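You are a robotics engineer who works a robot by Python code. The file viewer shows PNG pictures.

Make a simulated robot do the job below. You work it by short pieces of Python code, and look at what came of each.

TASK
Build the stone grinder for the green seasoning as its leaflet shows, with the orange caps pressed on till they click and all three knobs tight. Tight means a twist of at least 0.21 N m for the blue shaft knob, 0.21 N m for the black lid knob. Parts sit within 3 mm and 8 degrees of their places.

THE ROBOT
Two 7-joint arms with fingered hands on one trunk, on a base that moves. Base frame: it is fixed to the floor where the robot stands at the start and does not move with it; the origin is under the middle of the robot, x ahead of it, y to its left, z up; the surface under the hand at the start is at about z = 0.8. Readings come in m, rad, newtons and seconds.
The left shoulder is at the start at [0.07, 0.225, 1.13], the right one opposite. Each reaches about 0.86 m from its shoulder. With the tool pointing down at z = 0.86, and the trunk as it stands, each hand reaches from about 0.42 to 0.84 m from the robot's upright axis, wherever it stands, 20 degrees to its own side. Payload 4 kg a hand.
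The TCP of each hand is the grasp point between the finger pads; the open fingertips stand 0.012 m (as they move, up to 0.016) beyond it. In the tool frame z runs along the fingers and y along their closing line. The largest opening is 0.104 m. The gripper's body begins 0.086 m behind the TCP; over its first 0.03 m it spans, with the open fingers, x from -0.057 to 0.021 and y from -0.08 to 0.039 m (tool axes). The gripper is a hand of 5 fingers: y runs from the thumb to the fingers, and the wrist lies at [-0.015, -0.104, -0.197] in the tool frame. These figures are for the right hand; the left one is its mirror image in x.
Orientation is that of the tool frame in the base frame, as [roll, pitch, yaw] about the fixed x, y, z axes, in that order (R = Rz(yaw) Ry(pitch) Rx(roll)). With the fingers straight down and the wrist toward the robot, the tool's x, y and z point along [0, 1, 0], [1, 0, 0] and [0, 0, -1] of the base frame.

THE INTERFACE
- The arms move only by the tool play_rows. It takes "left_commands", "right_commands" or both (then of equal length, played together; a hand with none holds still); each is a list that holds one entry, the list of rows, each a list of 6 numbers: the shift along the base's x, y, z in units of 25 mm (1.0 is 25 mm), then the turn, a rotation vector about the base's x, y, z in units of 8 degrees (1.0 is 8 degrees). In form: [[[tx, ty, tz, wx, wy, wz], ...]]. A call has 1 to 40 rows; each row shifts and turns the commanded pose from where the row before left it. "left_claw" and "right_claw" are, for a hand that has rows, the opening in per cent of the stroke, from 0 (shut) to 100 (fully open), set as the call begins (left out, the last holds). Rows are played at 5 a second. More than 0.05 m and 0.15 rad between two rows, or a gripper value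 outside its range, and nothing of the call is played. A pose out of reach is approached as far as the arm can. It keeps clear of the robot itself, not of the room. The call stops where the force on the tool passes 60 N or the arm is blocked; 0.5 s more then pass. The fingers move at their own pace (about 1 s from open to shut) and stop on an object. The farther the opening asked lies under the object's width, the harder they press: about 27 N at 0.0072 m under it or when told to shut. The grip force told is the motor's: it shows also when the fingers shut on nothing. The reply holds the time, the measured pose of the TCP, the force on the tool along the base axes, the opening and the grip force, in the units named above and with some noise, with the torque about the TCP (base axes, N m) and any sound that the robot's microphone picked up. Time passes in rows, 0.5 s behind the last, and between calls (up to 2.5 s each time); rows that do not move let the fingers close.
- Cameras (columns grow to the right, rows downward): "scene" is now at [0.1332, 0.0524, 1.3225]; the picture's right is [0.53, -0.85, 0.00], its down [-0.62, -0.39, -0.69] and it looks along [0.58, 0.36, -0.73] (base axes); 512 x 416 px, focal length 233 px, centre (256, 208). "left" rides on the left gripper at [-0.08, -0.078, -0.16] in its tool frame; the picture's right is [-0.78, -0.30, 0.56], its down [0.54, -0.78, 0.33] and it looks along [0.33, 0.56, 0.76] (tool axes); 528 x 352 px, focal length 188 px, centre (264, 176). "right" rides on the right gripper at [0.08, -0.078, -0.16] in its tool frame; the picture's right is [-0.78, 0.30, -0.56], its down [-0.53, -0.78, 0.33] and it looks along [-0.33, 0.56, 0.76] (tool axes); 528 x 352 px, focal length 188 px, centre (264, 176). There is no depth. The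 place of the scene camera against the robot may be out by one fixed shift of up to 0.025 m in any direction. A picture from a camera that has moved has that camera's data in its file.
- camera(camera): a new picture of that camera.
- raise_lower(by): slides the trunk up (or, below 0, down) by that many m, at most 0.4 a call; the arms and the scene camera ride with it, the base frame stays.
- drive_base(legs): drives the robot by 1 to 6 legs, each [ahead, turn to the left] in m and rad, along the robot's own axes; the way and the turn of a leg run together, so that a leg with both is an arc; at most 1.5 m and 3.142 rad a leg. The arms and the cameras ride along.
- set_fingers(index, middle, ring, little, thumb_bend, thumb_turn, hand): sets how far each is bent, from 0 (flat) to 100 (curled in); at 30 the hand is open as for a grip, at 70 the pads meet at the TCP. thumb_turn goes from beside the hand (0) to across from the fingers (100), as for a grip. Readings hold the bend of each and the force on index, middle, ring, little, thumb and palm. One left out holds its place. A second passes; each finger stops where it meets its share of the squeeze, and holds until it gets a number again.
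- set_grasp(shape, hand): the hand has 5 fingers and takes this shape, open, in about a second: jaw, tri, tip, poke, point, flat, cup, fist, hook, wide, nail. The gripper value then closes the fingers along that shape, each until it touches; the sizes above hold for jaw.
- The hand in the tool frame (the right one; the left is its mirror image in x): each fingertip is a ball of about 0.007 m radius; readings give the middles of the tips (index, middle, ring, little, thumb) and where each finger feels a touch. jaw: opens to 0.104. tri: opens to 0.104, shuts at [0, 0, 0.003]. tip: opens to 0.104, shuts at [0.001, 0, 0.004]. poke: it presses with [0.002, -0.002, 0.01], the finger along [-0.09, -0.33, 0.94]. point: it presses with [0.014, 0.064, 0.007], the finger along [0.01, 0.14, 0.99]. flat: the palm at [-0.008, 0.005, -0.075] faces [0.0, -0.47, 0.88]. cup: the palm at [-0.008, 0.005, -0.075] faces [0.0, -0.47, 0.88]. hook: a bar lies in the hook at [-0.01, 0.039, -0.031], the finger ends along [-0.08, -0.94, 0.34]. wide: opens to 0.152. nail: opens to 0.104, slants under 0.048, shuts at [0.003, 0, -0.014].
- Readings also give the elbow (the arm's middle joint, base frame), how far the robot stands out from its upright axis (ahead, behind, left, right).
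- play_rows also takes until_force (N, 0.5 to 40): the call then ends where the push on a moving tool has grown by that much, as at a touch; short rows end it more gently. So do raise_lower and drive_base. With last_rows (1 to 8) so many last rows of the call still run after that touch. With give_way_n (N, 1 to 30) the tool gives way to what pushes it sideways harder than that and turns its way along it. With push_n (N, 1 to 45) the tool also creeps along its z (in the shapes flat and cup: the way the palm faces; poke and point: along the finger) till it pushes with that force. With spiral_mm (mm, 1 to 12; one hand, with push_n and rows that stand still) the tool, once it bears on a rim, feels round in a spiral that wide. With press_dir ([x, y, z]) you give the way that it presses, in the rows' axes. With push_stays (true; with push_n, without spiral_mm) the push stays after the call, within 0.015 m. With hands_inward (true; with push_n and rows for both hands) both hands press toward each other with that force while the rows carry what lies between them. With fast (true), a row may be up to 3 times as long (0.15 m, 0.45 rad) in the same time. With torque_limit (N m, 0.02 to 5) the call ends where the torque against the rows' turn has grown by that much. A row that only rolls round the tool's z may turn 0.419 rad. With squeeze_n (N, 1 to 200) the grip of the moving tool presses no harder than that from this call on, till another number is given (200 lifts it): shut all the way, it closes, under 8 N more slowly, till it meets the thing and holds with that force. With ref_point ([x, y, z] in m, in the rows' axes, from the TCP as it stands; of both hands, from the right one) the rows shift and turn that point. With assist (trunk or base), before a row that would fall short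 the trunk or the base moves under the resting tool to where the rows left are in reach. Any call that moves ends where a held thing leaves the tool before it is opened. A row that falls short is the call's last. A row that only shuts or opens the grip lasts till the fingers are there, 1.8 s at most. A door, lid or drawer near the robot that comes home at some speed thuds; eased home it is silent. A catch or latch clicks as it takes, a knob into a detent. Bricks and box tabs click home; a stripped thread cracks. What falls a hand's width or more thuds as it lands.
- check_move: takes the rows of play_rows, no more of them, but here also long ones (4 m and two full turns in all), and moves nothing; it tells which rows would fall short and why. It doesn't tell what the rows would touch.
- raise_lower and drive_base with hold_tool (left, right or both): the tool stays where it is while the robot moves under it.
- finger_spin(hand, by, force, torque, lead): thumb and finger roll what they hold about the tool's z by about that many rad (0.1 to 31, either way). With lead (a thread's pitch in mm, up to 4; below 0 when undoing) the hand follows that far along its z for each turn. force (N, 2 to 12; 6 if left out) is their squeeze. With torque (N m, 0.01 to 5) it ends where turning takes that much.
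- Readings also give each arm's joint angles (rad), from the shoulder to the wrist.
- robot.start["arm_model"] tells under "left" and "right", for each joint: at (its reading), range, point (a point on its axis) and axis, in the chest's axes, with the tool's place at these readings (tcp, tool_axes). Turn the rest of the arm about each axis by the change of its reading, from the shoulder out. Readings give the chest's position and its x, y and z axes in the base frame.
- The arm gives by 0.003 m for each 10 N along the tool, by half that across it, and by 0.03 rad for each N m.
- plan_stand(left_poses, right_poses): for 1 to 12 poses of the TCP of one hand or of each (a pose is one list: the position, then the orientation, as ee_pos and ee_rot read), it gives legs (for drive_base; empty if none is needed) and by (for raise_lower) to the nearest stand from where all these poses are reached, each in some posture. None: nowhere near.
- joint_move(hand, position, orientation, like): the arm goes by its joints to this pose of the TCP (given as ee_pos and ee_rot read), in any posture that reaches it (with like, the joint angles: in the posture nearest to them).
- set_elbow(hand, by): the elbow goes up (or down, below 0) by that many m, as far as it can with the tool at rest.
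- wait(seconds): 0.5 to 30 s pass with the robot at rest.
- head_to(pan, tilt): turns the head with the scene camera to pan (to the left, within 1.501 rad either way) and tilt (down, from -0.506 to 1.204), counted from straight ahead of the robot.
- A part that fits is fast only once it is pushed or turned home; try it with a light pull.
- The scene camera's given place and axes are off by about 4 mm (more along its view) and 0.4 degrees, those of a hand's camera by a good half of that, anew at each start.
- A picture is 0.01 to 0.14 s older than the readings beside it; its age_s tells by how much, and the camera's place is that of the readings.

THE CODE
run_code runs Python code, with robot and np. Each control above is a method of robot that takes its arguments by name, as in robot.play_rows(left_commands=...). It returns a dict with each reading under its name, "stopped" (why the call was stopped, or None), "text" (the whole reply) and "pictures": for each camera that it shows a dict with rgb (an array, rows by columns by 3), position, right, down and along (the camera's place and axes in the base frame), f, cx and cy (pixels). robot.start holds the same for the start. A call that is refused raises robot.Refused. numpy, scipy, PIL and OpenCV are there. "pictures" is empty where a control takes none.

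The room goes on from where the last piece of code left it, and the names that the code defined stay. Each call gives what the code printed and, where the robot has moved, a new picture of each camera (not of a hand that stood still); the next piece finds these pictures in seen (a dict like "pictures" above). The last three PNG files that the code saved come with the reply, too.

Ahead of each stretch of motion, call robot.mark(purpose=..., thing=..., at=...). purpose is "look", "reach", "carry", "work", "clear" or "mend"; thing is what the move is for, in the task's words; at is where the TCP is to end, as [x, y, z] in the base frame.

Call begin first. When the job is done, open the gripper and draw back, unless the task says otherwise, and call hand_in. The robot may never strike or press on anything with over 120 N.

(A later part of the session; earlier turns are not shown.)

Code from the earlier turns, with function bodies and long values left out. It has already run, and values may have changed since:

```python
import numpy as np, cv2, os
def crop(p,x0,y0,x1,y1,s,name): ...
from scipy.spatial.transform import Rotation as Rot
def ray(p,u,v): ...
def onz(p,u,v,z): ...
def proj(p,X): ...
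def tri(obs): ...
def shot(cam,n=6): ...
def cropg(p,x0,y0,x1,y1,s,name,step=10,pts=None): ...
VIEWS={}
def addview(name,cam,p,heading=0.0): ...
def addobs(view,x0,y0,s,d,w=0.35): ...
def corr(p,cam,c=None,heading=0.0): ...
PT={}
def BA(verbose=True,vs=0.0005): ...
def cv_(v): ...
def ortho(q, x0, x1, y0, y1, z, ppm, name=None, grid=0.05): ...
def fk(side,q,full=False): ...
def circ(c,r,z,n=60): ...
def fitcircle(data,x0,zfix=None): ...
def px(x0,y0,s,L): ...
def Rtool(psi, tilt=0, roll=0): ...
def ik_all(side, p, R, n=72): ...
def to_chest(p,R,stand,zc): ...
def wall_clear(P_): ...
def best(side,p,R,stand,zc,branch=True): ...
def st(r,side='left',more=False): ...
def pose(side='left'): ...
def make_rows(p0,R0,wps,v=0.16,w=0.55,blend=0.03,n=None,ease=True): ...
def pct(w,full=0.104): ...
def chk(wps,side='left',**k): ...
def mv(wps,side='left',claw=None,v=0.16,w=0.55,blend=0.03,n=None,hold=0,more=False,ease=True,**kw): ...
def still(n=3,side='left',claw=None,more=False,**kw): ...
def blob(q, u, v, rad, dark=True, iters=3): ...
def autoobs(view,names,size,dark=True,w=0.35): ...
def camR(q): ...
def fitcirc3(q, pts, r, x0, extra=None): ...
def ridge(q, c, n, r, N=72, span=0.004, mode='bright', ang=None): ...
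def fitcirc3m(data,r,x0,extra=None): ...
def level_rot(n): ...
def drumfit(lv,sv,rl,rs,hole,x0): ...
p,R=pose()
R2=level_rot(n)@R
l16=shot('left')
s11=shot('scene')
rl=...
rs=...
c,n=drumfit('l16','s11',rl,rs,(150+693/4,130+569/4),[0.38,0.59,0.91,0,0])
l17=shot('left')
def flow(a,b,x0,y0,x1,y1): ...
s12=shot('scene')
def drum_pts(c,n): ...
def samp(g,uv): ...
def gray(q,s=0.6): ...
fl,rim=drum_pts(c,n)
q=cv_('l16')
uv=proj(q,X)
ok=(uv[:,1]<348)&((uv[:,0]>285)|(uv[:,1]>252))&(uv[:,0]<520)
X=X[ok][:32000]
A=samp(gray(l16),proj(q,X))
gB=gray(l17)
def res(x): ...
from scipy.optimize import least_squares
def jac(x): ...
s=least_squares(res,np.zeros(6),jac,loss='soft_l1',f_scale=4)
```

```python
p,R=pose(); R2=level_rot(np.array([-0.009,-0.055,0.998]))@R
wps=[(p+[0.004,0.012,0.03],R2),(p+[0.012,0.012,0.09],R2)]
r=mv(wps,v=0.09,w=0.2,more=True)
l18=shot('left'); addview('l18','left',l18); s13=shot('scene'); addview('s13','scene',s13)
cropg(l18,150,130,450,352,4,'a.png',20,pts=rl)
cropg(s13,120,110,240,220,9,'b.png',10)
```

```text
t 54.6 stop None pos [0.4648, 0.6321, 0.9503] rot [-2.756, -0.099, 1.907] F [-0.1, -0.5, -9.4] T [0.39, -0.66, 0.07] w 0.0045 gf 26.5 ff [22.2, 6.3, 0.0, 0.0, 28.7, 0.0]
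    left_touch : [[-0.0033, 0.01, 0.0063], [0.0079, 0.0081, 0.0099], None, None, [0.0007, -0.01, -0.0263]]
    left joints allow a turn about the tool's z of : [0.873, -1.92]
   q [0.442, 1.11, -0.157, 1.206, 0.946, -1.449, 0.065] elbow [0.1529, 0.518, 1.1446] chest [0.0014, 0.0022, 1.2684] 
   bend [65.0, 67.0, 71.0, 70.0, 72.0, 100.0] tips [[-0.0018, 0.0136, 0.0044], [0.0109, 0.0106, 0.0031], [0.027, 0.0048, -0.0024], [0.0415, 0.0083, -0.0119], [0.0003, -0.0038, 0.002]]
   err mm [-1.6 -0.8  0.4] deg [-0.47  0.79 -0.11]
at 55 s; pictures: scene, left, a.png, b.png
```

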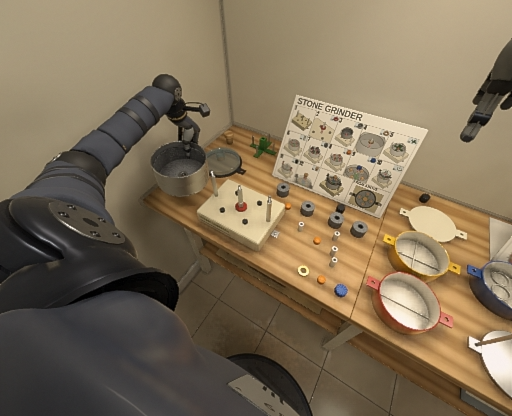

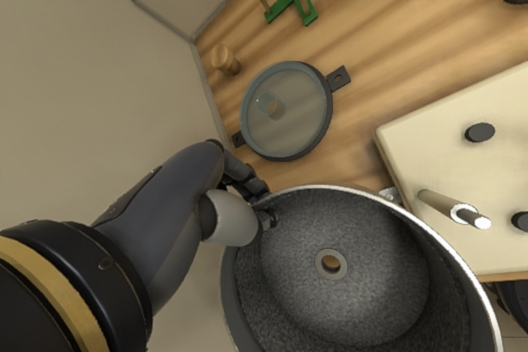

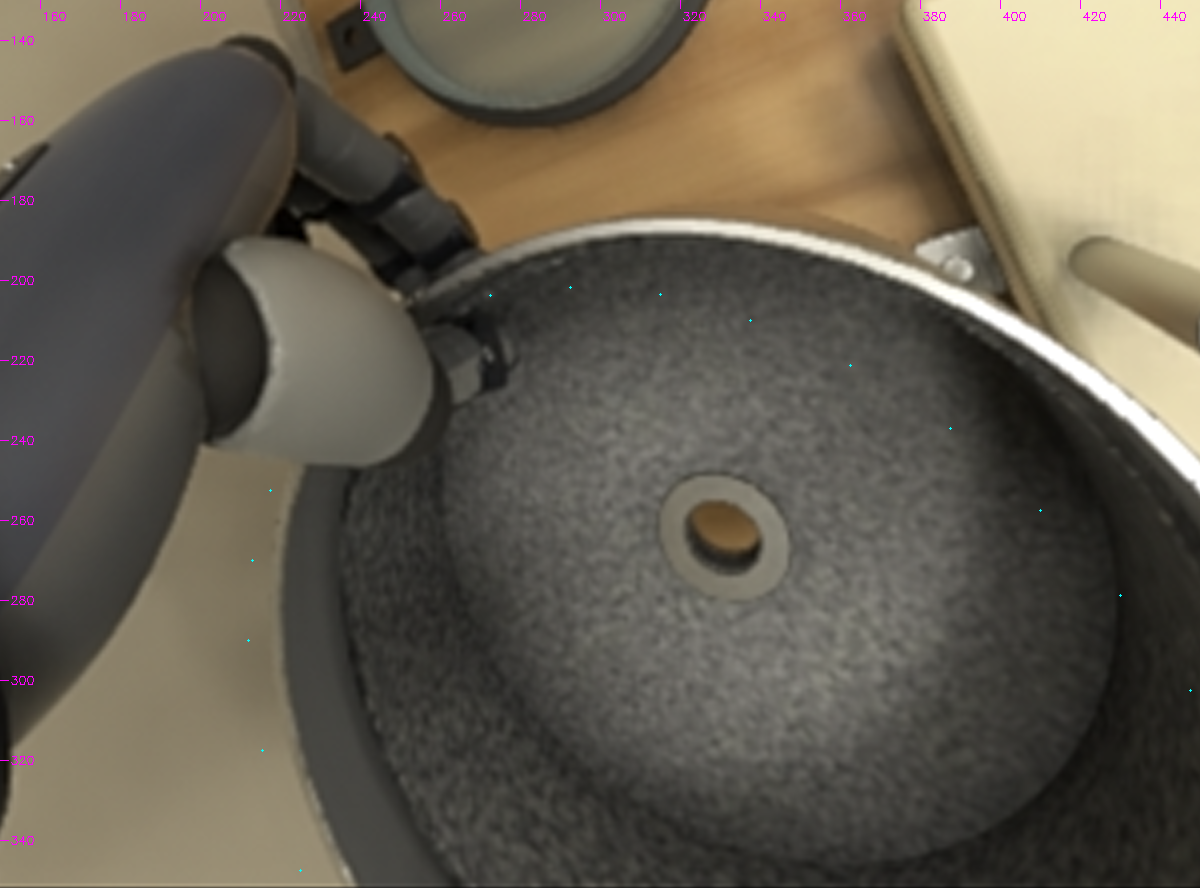

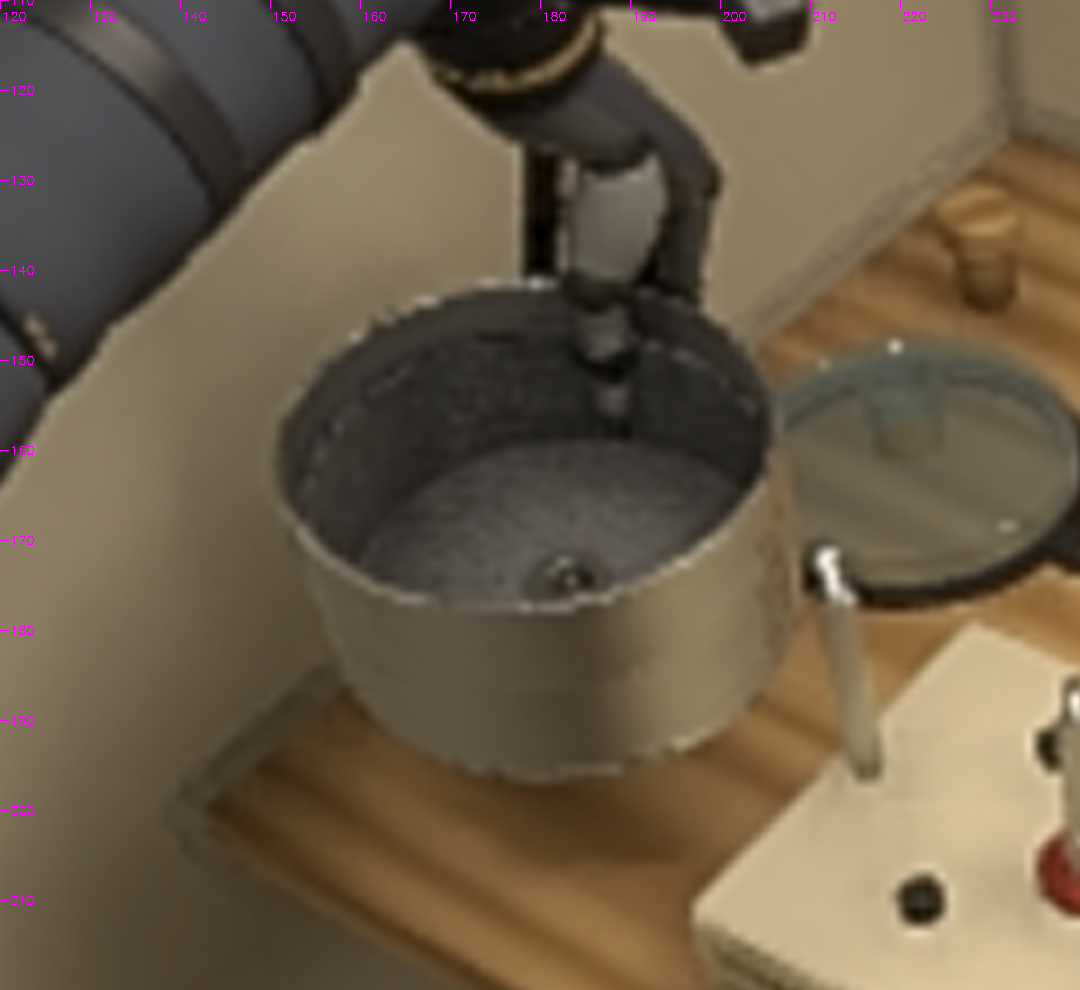

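```python
def drumfit2(lv,sv,rl,rs,hole,x0):
    c,n=drumfit(lv,sv,rl,rs,hole,x0); p,R=pose()
    v=p-c; depth=-(v@n); rad=v+depth*n; rt=R.T@rad
    print('pinch depth',round(depth,4),'radius',np.linalg.norm(rad).round(4),'yaw in hand',np.degrees(np.arctan2(rt[0],np.hypot(rt[1],rt[2]))).round(1),'hole',c-0.0695*n)
    return c,n
rl=px(150,130,4,[(480,265),(570,238),(670,225),(770,232),(870,258),(970,303),(1070,365),(1160,445),(300,480),(285,560),(285,660),(305,770),(345,875)])
rs=px(120,110,9,[(278,460),(300,395),(360,335),(425,303),(535,284),(700,310),(750,355),(778,420),(760,490),(715,545),(640,590),(560,607),(470,608),(380,592),(310,540)])
c,n=drumfit2('l18','s13',rl,rs,(150+724/4,130+537/4),[0.39,0.58,1.0,0,0])
```

```text
c [0.4016 0.5841 0.9959] n [ 0.025  -0.0854  0.996 ] tilt 5.1 rms 0.51
in tool [-0.0199 -0.088  -0.0158] [ 0.01   -0.3804 -0.9248] lowest 0.9049848473917084
pinch depth 0.0479 radius 0.078 yaw in hand 15.1 hole [0.3998 0.59   0.9266]
at 55 s; pictures: none, as the robot has not moved
```

```python
SH=np.array([0.4563,0.3900])
p,R=pose(); ct=R.T@(c-p); R2=level_rot(n)@R
pA=np.array([0.408,0.588,1.078])-R2@ct; pB=np.array([*SH,1.076])-R2@ct; pC=np.array([*SH,1.055])-R2@ct
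wps=[(pA,R2),(pB,R2)]
chk(wps,v=0.11,w=0.2,blend=0.015)
r=mv(wps,v=0.11,w=0.2,blend=0.015,more=True)
l19=shot('left'); addview('l19','left',l19); s14=shot('scene'); addview('s14','scene',s14)
cropg(l19,190,130,528,352,3.6,'a.png',20,pts=rl)
cropg(s14,180,110,300,240,9,'b.png',10)
```

```text
15 rows; every row is in reach
t 58.6 stop None pos [0.522, 0.4328, 1.0277] rot [-2.749, -0.009, 1.904] F [0.1, -0.1, -10.2] T [0.26, -0.69, 0.01] w 0.0046 gf 27.1 ff [18.2, 7.4, 3.0, 0.1, 28.7, 0.0]
    left_touch : [[-0.0078, 0.0083, 0.006], [0.008, 0.0089, 0.0079], [0.0246, 0.0019, 0.0004], None, [-0.0006, -0.0109, -0.0286]]
    left joints allow a turn about the tool's z of : [1.745, -2.094]
   q [0.705, 0.923, -0.314, 1.592, 0.899, -1.81, 0.51] elbow [0.2206, 0.4845, 1.1244] chest [0.0012, 0.0019, 1.2679] 
   bend [66.0, 66.0, 71.0, 70.0, 71.0, 100.0] tips [[-0.0076, 0.0123, 0.0039], [0.0098, 0.0115, 0.0037], [0.0273, 0.0048, -0.0016], [0.0415, 0.0083, -0.0119], [-0.0002, -0.005, 0.0017]]
   err mm [ 1.3 -1.2 -0.4] deg [-0.1   0.11 -0.16]
at 59 s; pictures: scene, left, a.png, b.png
```

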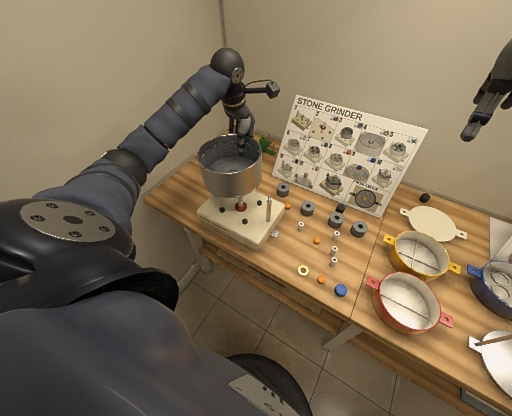

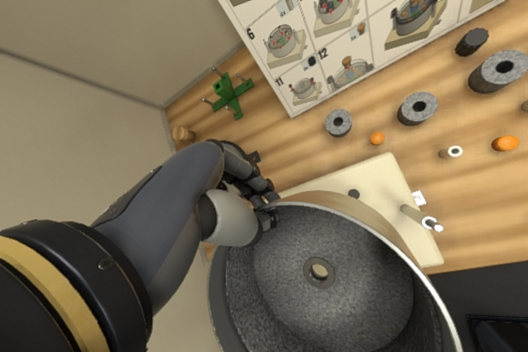

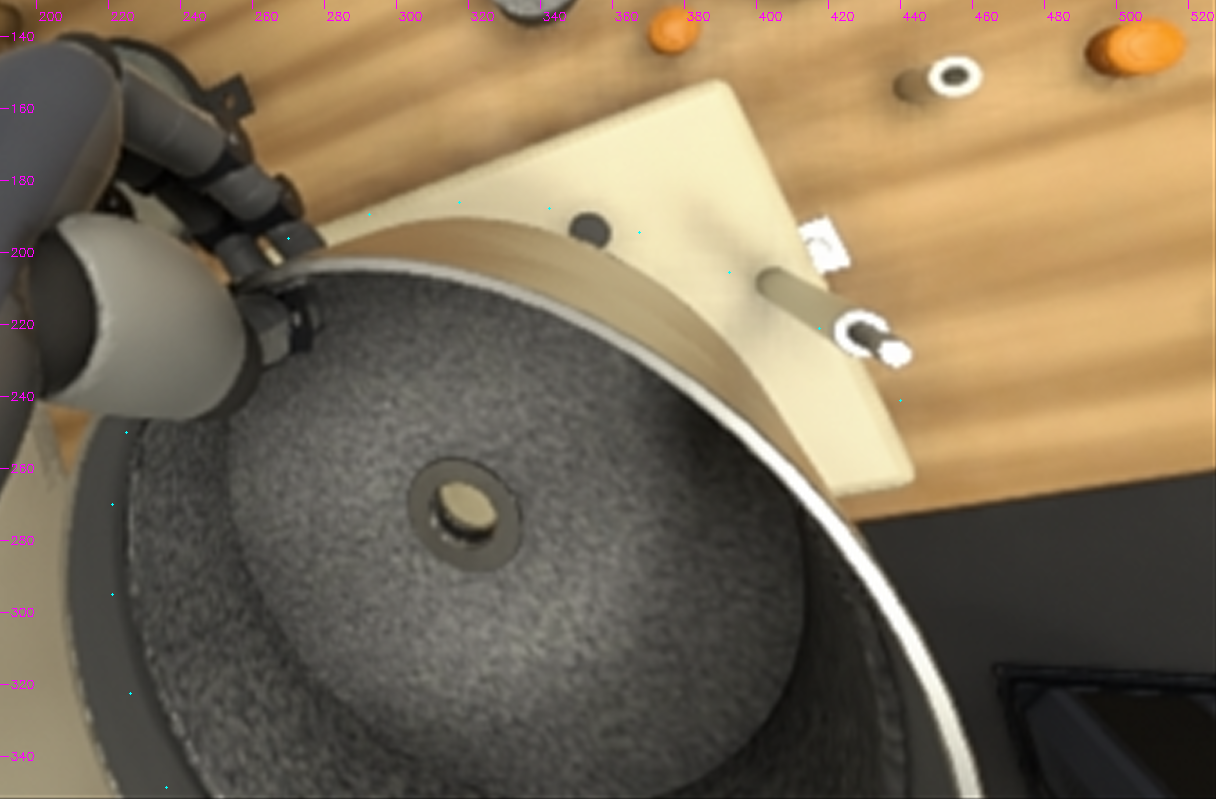

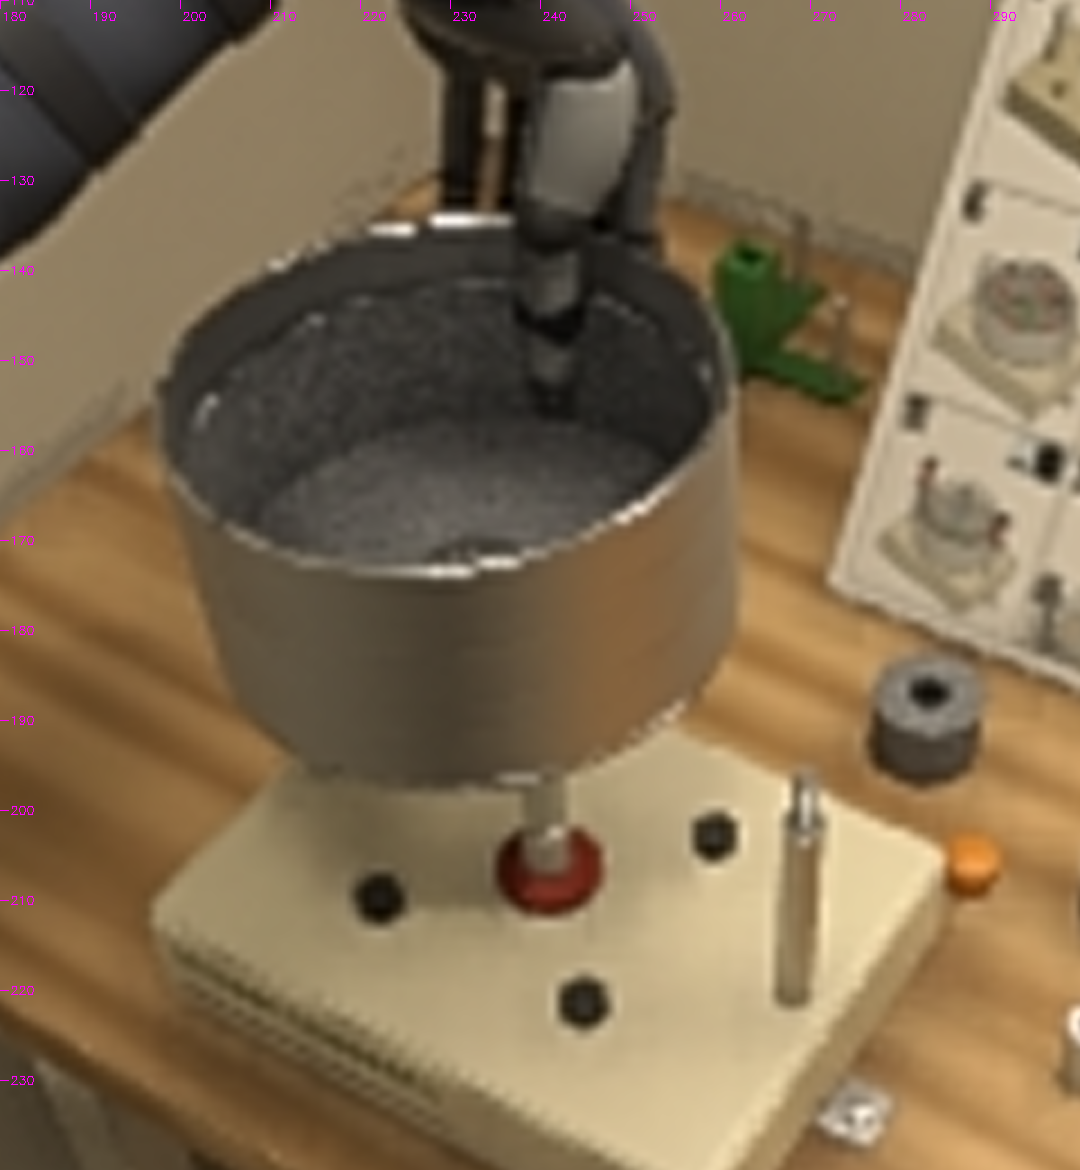

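```python
autoobs('l19',['st1','st2','st3'],0.013); autoobs('l19',['bush1'],0.007)
addobs('l19',190,130,3.6,dict(pad1=(590,229),postR=(895,353)),0.5)
BA(False); print(VIEWS['l19']['d'],PT['postR'],PT['postL'],PT['shaft'],PT['shaftb'])
rl=px(190,130,3.6,[(290,270),(370,264),(450,275),(540,305),(630,350),(720,412),(800,485),(870,570),(925,665),(965,780),(95,440),(74,520),(70,610),(85,700),(118,790)])
rs=px(180,110,9,[(160,410),(180,350),(275,267),(392,229),(468,220),(660,265),(710,320),(735,390),(710,450),(640,508),(570,543),(497,564),(440,571),(340,565),(250,540),(185,485)])
c,n=drumfit2('l19','s14',rl,rs,(190+465/3.6,130+512/3.6),[0.45,0.4,1.07,0,0])
cropg(l19,290,245,350,300,16,'a.png',10)
```

```text
st1 [338.3 121.6] [-0.2 -0.5]; st2 [419.4 106.5] [-0.2 -0.5]; st3 [504.7  67. ] [-0.3 -0.7]; 
bush1 [455.2 151.1] [-0.2 -0.7]; 
[-0.      0.0002 -0.     -0.0002  0.0001  0.0002] [0.4717 0.2897 0.9708] [0.443  0.4912 0.9707] [0.4575 0.3905 0.9546] [0.4564 0.3908 0.8586]
c [0.4481 0.4067 1.0766] n [-0.0172  0.0553  0.9983] tilt 3.3 rms 0.55
in tool [-0.0001 -0.0911 -0.0153] [ 0.0669 -0.38   -0.9226] lowest 0.9880945699939355
pinch depth 0.0487 radius 0.0785 yaw in hand 2.4 hole [0.4493 0.4028 1.0073]
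at 59 s; pictures: a.png
```

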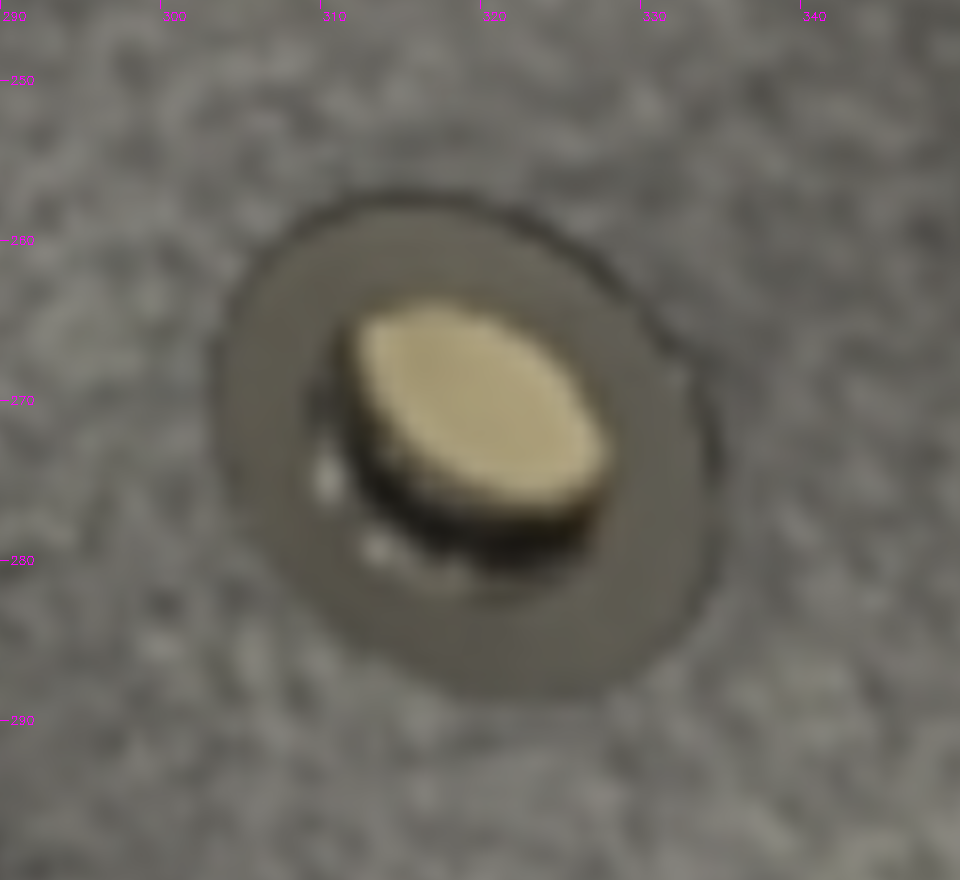

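```python
SH=np.array([0.4571,0.3905])
p,R=pose(); hb=c-0.084*n; ht=R.T@(hb-p)
R2=level_rot(np.array([-0.010,0.030,1.0])/np.linalg.norm([-0.010,0.030,1.0]))@R
wps=[(np.array([*SH,0.988])-R2@ht,R2),(np.array([*SH,0.963])-R2@ht,R2)]
r=mv(wps,v=0.05,w=0.1,blend=0.01,more=True)
l20=shot('left'); addview('l20','left',l20); s15=shot('scene'); addview('s15','scene',s15)
cropg(l20,190,130,528,352,3.6,'a.png',20,pts=rl)
cropg(s15,180,110,300,240,9,'b.png',10)
cropg(l20,290,245,350,300,16,'c.png',10,pts=proj(cv_('l20'),circ(SH,0.0055,0.9555,24)))
```

```text
t 60.4 stop None pos [0.529, 0.4203, 0.9994] rot [-2.746, -0.041, 1.907] F [0.9, 0.7, -10.3] T [0.29, -0.71, 0.0] w 0.0046 gf 26.9 ff [19.5, 6.5, 1.9, 0.1, 28.0, 0.0]
    left_touch : [[-0.0071, 0.0077, 0.0053], [0.0079, 0.0089, 0.0086], [0.0255, 0.0005, -0.0005], None, [-0.0013, -0.012, -0.0293]]
    left joints allow a turn about the tool's z of : [1.745, -2.094]
   q [0.686, 0.881, -0.365, 1.58, 0.834, -1.772, 0.538] elbow [0.2222, 0.4744, 1.115] chest [0.0012, 0.002, 1.2679] 
   bend [66.0, 67.0, 71.0, 70.0, 71.0, 100.0] tips [[-0.0076, 0.0123, 0.0039], [0.0098, 0.0115, 0.0037], [0.0273, 0.0048, -0.0016], [0.0415, 0.0083, -0.0119], [-0.0015, -0.0045, 0.002]]
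   err mm [-0.9  0.1  1.3] deg [-0.04  0.19  0.18]
at 60 s; pictures: scene, left, a.png, b.png, c.png
```

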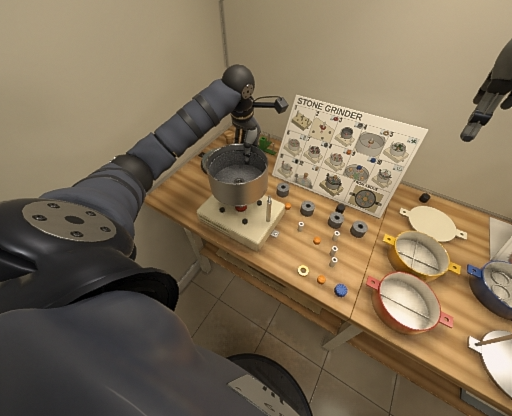

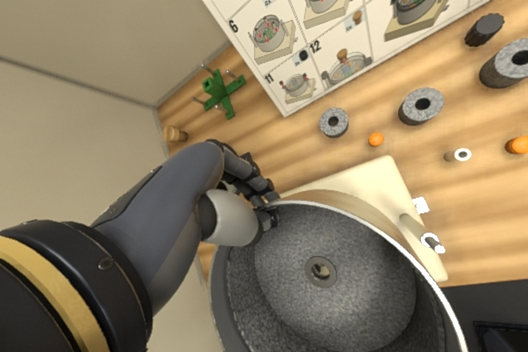

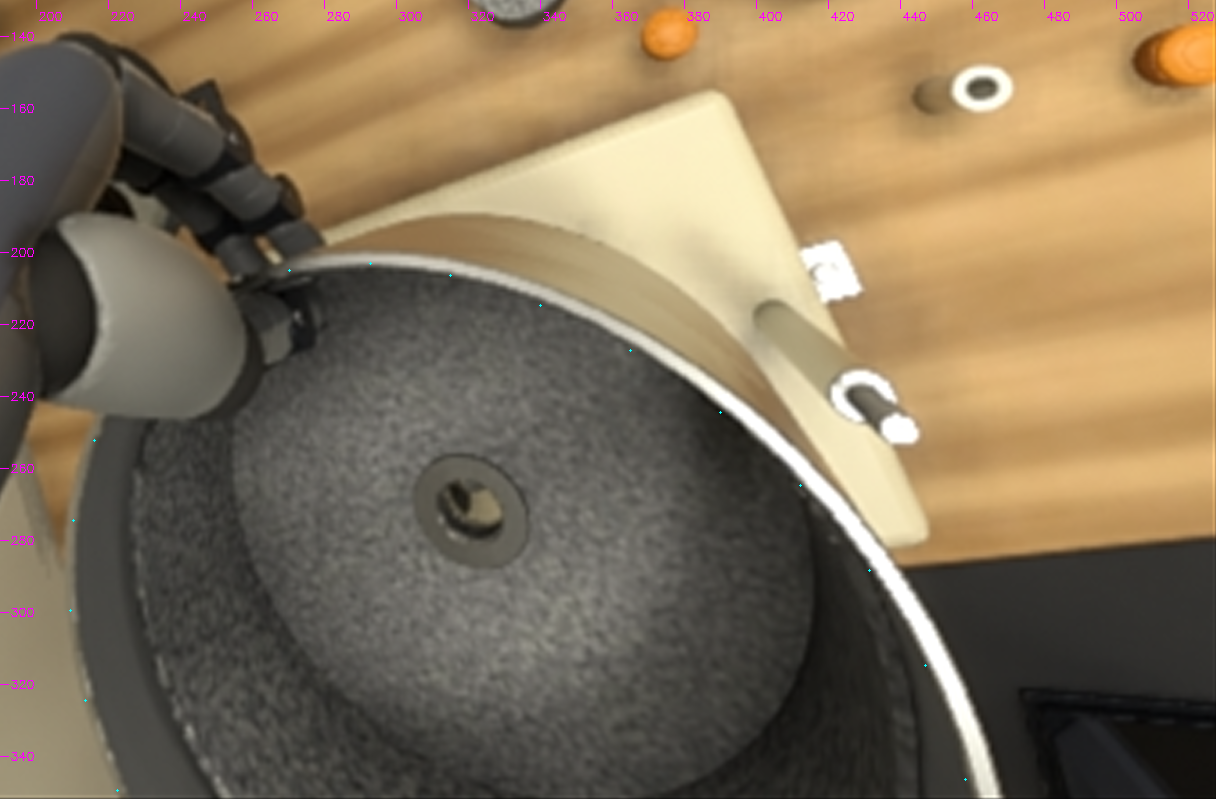

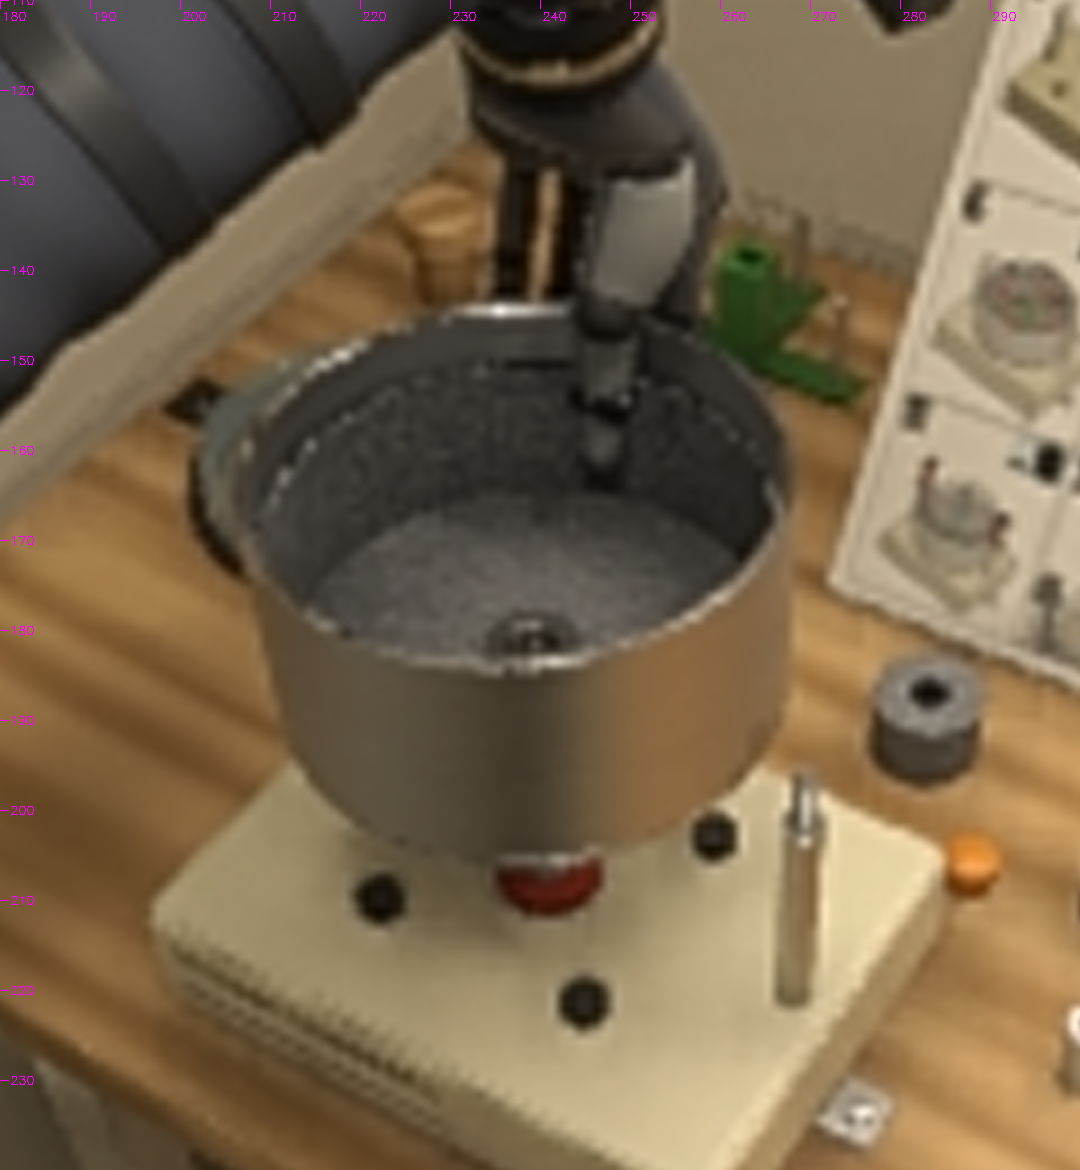

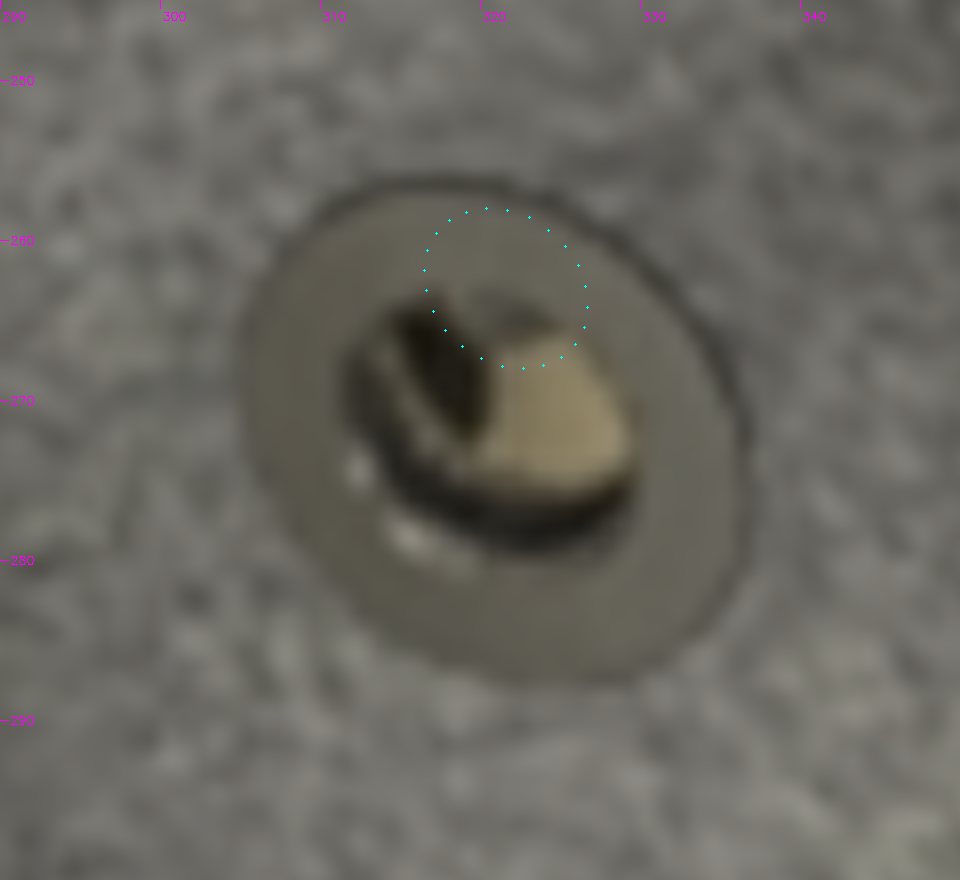

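```python
autoobs('l20',['st1','st2'],0.013); autoobs('l20',['bush1'],0.007)
addobs('l20',190,130,3.6,dict(postR=(900,429)),0.5)
BA(False); print(VIEWS['l20']['d'],(PT['postR']+PT['postL'])/2)
rl=px(190,130,3.6,[(290,267),(370,259),(450,268),(540,296),(630,340),(720,400),(810,478),(880,560),(940,660),(985,780),(100,440),(80,520),(77,610),(92,700),(124,790)])
rs=px(180,110,9,[(243,500),(262,430),(335,358),(420,322),(500,310),(720,355),(765,405),(788,470),(770,545),(720,600),(640,640),(555,663),(450,665),(360,645),(280,585)])
c,n=drumfit2('l20','s15',rl,rs,(290+496/16,245+429/16),[0.457,0.39,1.047,0,0])
print('hole bottom',c-0.084*n,'offset',SH-(c-0.084*n)[:2])
print('scene ray at hole z',onz(cv_('s15'),180+532/9,110+640/9,(c-0.0695*n)[2]))
```

```text
st1 [333.4 121.3] [ 0.5 -0.3]; st2 [422.8 104.1] [ 0.5 -0.4]; 
bush1 [462.8 154.5] [ 0.5 -0.3]; 
[-0.0003  0.0002  0.0001 -0.0001 -0.0003  0.0001] [0.4578 0.3905 0.9705]
c [0.4571 0.3903 1.0466] n [-0.0065  0.0309  0.9995] tilt 1.8 rms 0.54
in tool [-0.0027 -0.09   -0.0137] [ 0.0722 -0.3806 -0.9219] lowest 0.9600465624482948
pinch depth 0.0467 radius 0.0782 yaw in hand 4.5 hole [0.4576 0.3881 0.9771]
hole bottom [0.4577 0.3877 0.9626] offset [-0.0006  0.0028]
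scene ray at hole z [0.4578 0.3905 0.9771]
at 60 s; pictures: none, as the robot has not moved
```

```python
p,R=pose(); d=np.array([-0.0003,0.0026])
wps=[(p+[*d,-0.004],None),(p+[*d,-0.103],None)]
r=mv(wps,v=0.025,ease=False,blend=0.002,until_force=4.5,more=True)
l21=shot('left'); addview('l21','left',l21); s16=shot('scene'); addview('s16','scene',s16)
cropg(l21,190,130,528,352,3.6,'a.png',20,pts=rl)
cropg(s16,180,130,300,240,9,'b.png',10)
```

```text
t 65.3 stop stopped in row 21 (left hand): the force on the tool changed by as much as was asked; the commanded pose now lies on the row's line, as far along as the tool got pos [0.5287, 0.4231, 0.9017] rot [-2.745, -0.041, 1.905] F [0.1, 1.0, -9.5] T [0.33, -0.72, -0.05] w 0.005 gf 26.2 ff [20.0, 7.2, 1.5, 0.0, 28.3, 0.1]
    left_touch : [[-0.0056, 0.0077, 0.0051], [0.007, 0.0079, 0.0091], [0.0236, -0.0002, 0.001], None, [-0.0015, -0.0109, -0.0276]]
    left joints allow a turn about the tool's z of : [1.571, -1.92]
    stopped in row 21 (left hand) : the force on the tool changed by as much as was asked; the commanded pose now lies on the row's line, as far along as the tool got
   q [0.538, 0.834, -0.393, 1.48, 0.761, -1.55, 0.511] elbow [0.2026, 0.4641, 1.0825] chest [0.001, 0.0018, 1.2679] 
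   bend [66.0, 67.0, 72.0, 70.0, 71.0, 100.0] tips [[-0.0045, 0.0118, 0.0036], [0.0095, 0.0116, 0.0026], [0.0269, 0.0036, -0.0016], [0.0415, 0.0083, -0.0119], [0.0004, -0.0044, 0.002]]
   err mm [-0.   0.2  5.3] deg [-0.02  0.05 -0.11]
at 65 s; pictures: scene, left, a.png, b.png
```

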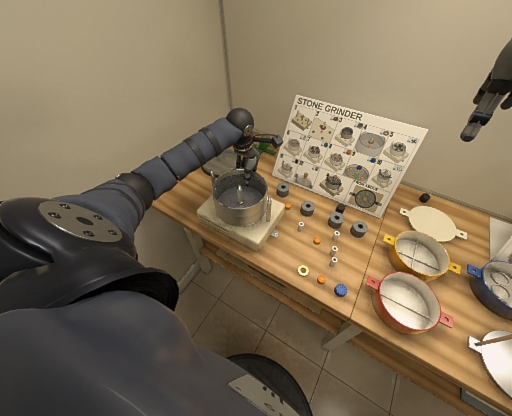

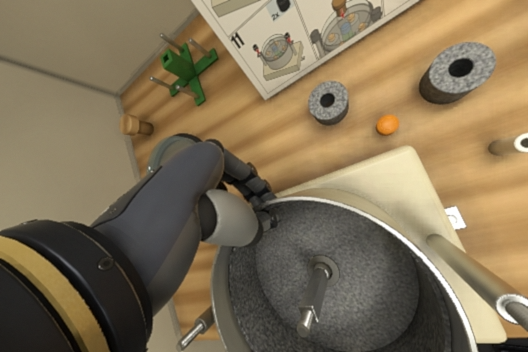

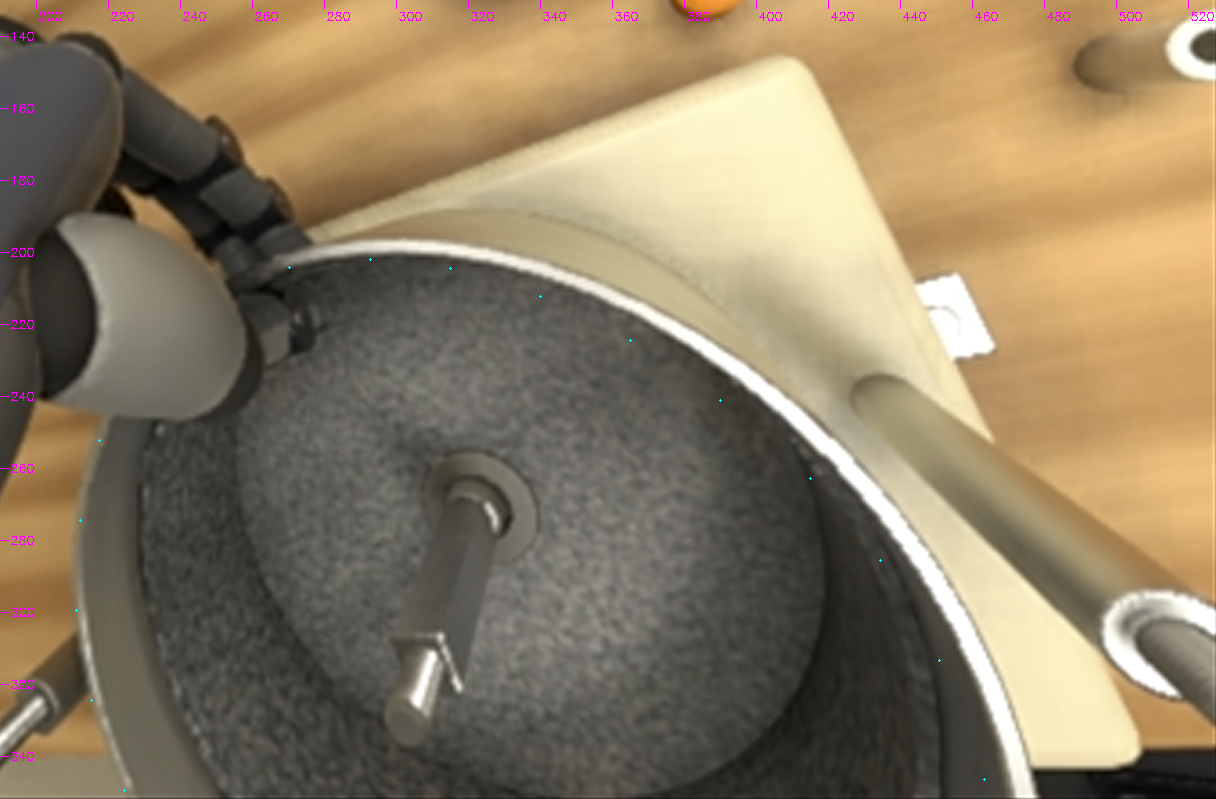

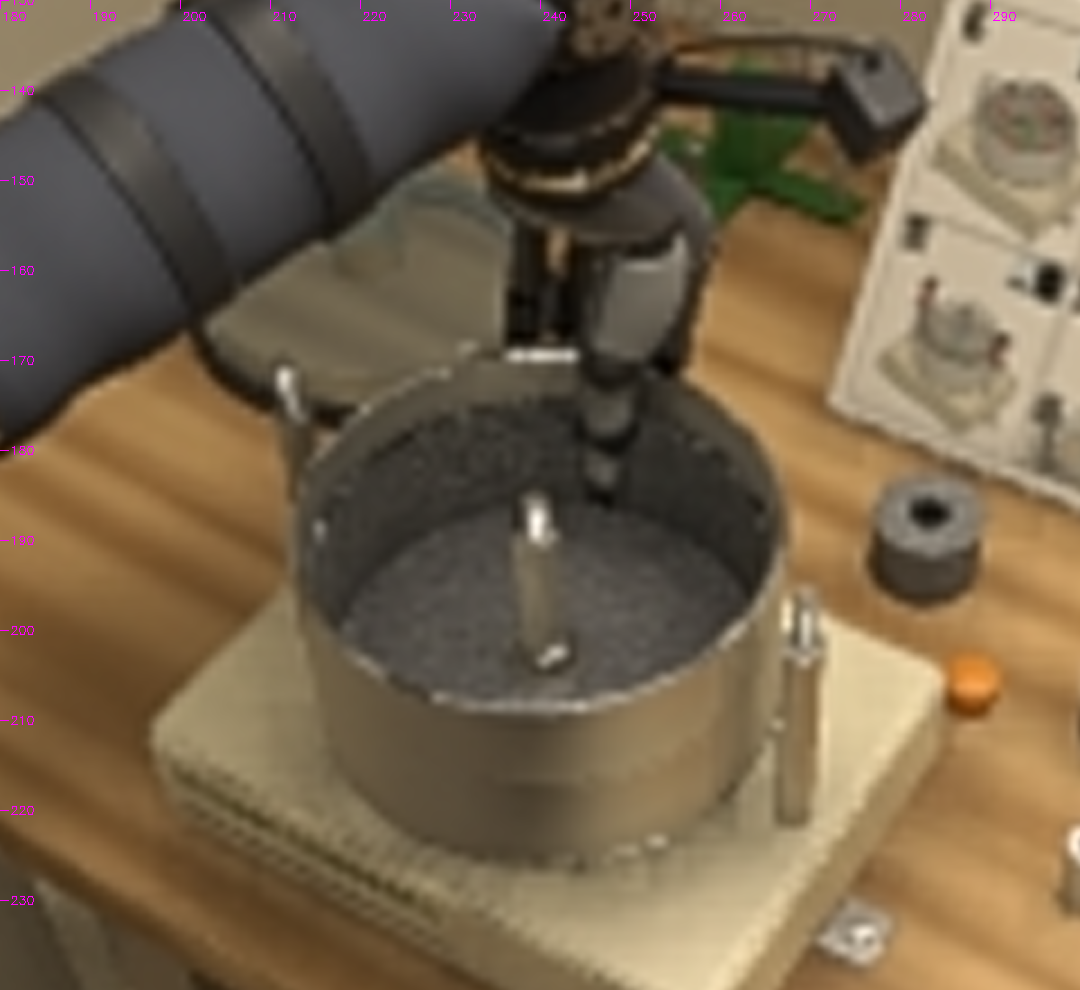

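```python
p,R=pose()
r=mv([(p+[0,0,-0.003],None)],v=0.015,ease=False,hold=1)
robot.mark(purpose="clear",thing="drum",at=[0.52,0.41,1.0])
r=still(2,claw=22)
p,R=pose()
r=mv([(p+[0,0,0.055],None),(p+[-0.02,-0.03,0.11],Rtool(15,-8))],v=0.14,more=True)
l22=shot('left'); addview('l22','left',l22); s17=shot('scene'); addview('s17','scene',s17)
cropg(l22,220,160,440,352,5.5,'a.png',20)
cropg(s17,180,130,300,240,9,'b.png',10)
cropg(l21,285,245,350,345,11,'c.png',10)
```

```text
t 66.0 stop None pos [0.5291, 0.4228, 0.9015] rot [-2.747, -0.041, 1.911] F [1.1, 0.7, -4.3] T [0.32, -0.61, -0.02] w 0.0049 gf 26.4 ff [20.2, 7.1, 1.6, 0.0, 27.8, 0.0]
    left_touch : [[-0.0046, 0.0079, 0.0052], [0.0067, 0.008, 0.009], [0.025, -0.001, 0.0009], None, [-0.0008, -0.0113, -0.0281]]
    left joints allow a turn about the tool's z of : [1.571, -1.92]
   err mm [ 0.4 -0.3  2.8] deg [ 0.04 -0.11  0.34]
t 69.2 stop None pos [0.53, 0.4234, 0.9002] rot [-2.746, -0.043, 1.909] F [0.0, -0.2, 0.7] T [0.0, -0.02, 0.01] w 0.0331 gf 0.1 ff [0.1, 0.0, 0.0, 0.0, 0.0, 0.0]
    left_mean force : [-0.16, 0.18, -1.0]
    right_mean force : [-0.03, -0.02, 0.18]
    left joints allow a turn about the tool's z of : [1.571, -1.92]
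t 71.0 stop None pos [0.5089, 0.3922, 1.0082] rot [-3.004, 0.001, 1.835] F [-0.2, 0.4, 0.1] T [0.01, 0.0, 0.01] w 0.0331 gf 0.1 ff [0.0, 0.0, 0.0, 0.1, 0.0, 0.1]
    left joints allow a turn about the tool's z of : [3.316, -2.443]
   q [0.414, 0.983, -0.22, 1.927, 0.799, -1.571, 0.651] elbow [0.1608, 0.4975, 1.105] chest [0.0005, -0.0006, 1.2683] 
   bend [57.0, 57.0, 57.0, 57.0, 56.0, 100.0] tips [[-0.0056, 0.0238, 0.0037], [0.011, 0.0233, 0.0044], [0.0285, 0.0237, -0.0002], [0.0419, 0.0264, -0.0119], [-0.0006, -0.0239, 0.0031]]
   err mm [-1.1 -1.2 -2. ] deg [-0.03 -0.13  0.14]
at 71 s; pictures: scene, left, a.png, b.png, c.png
```

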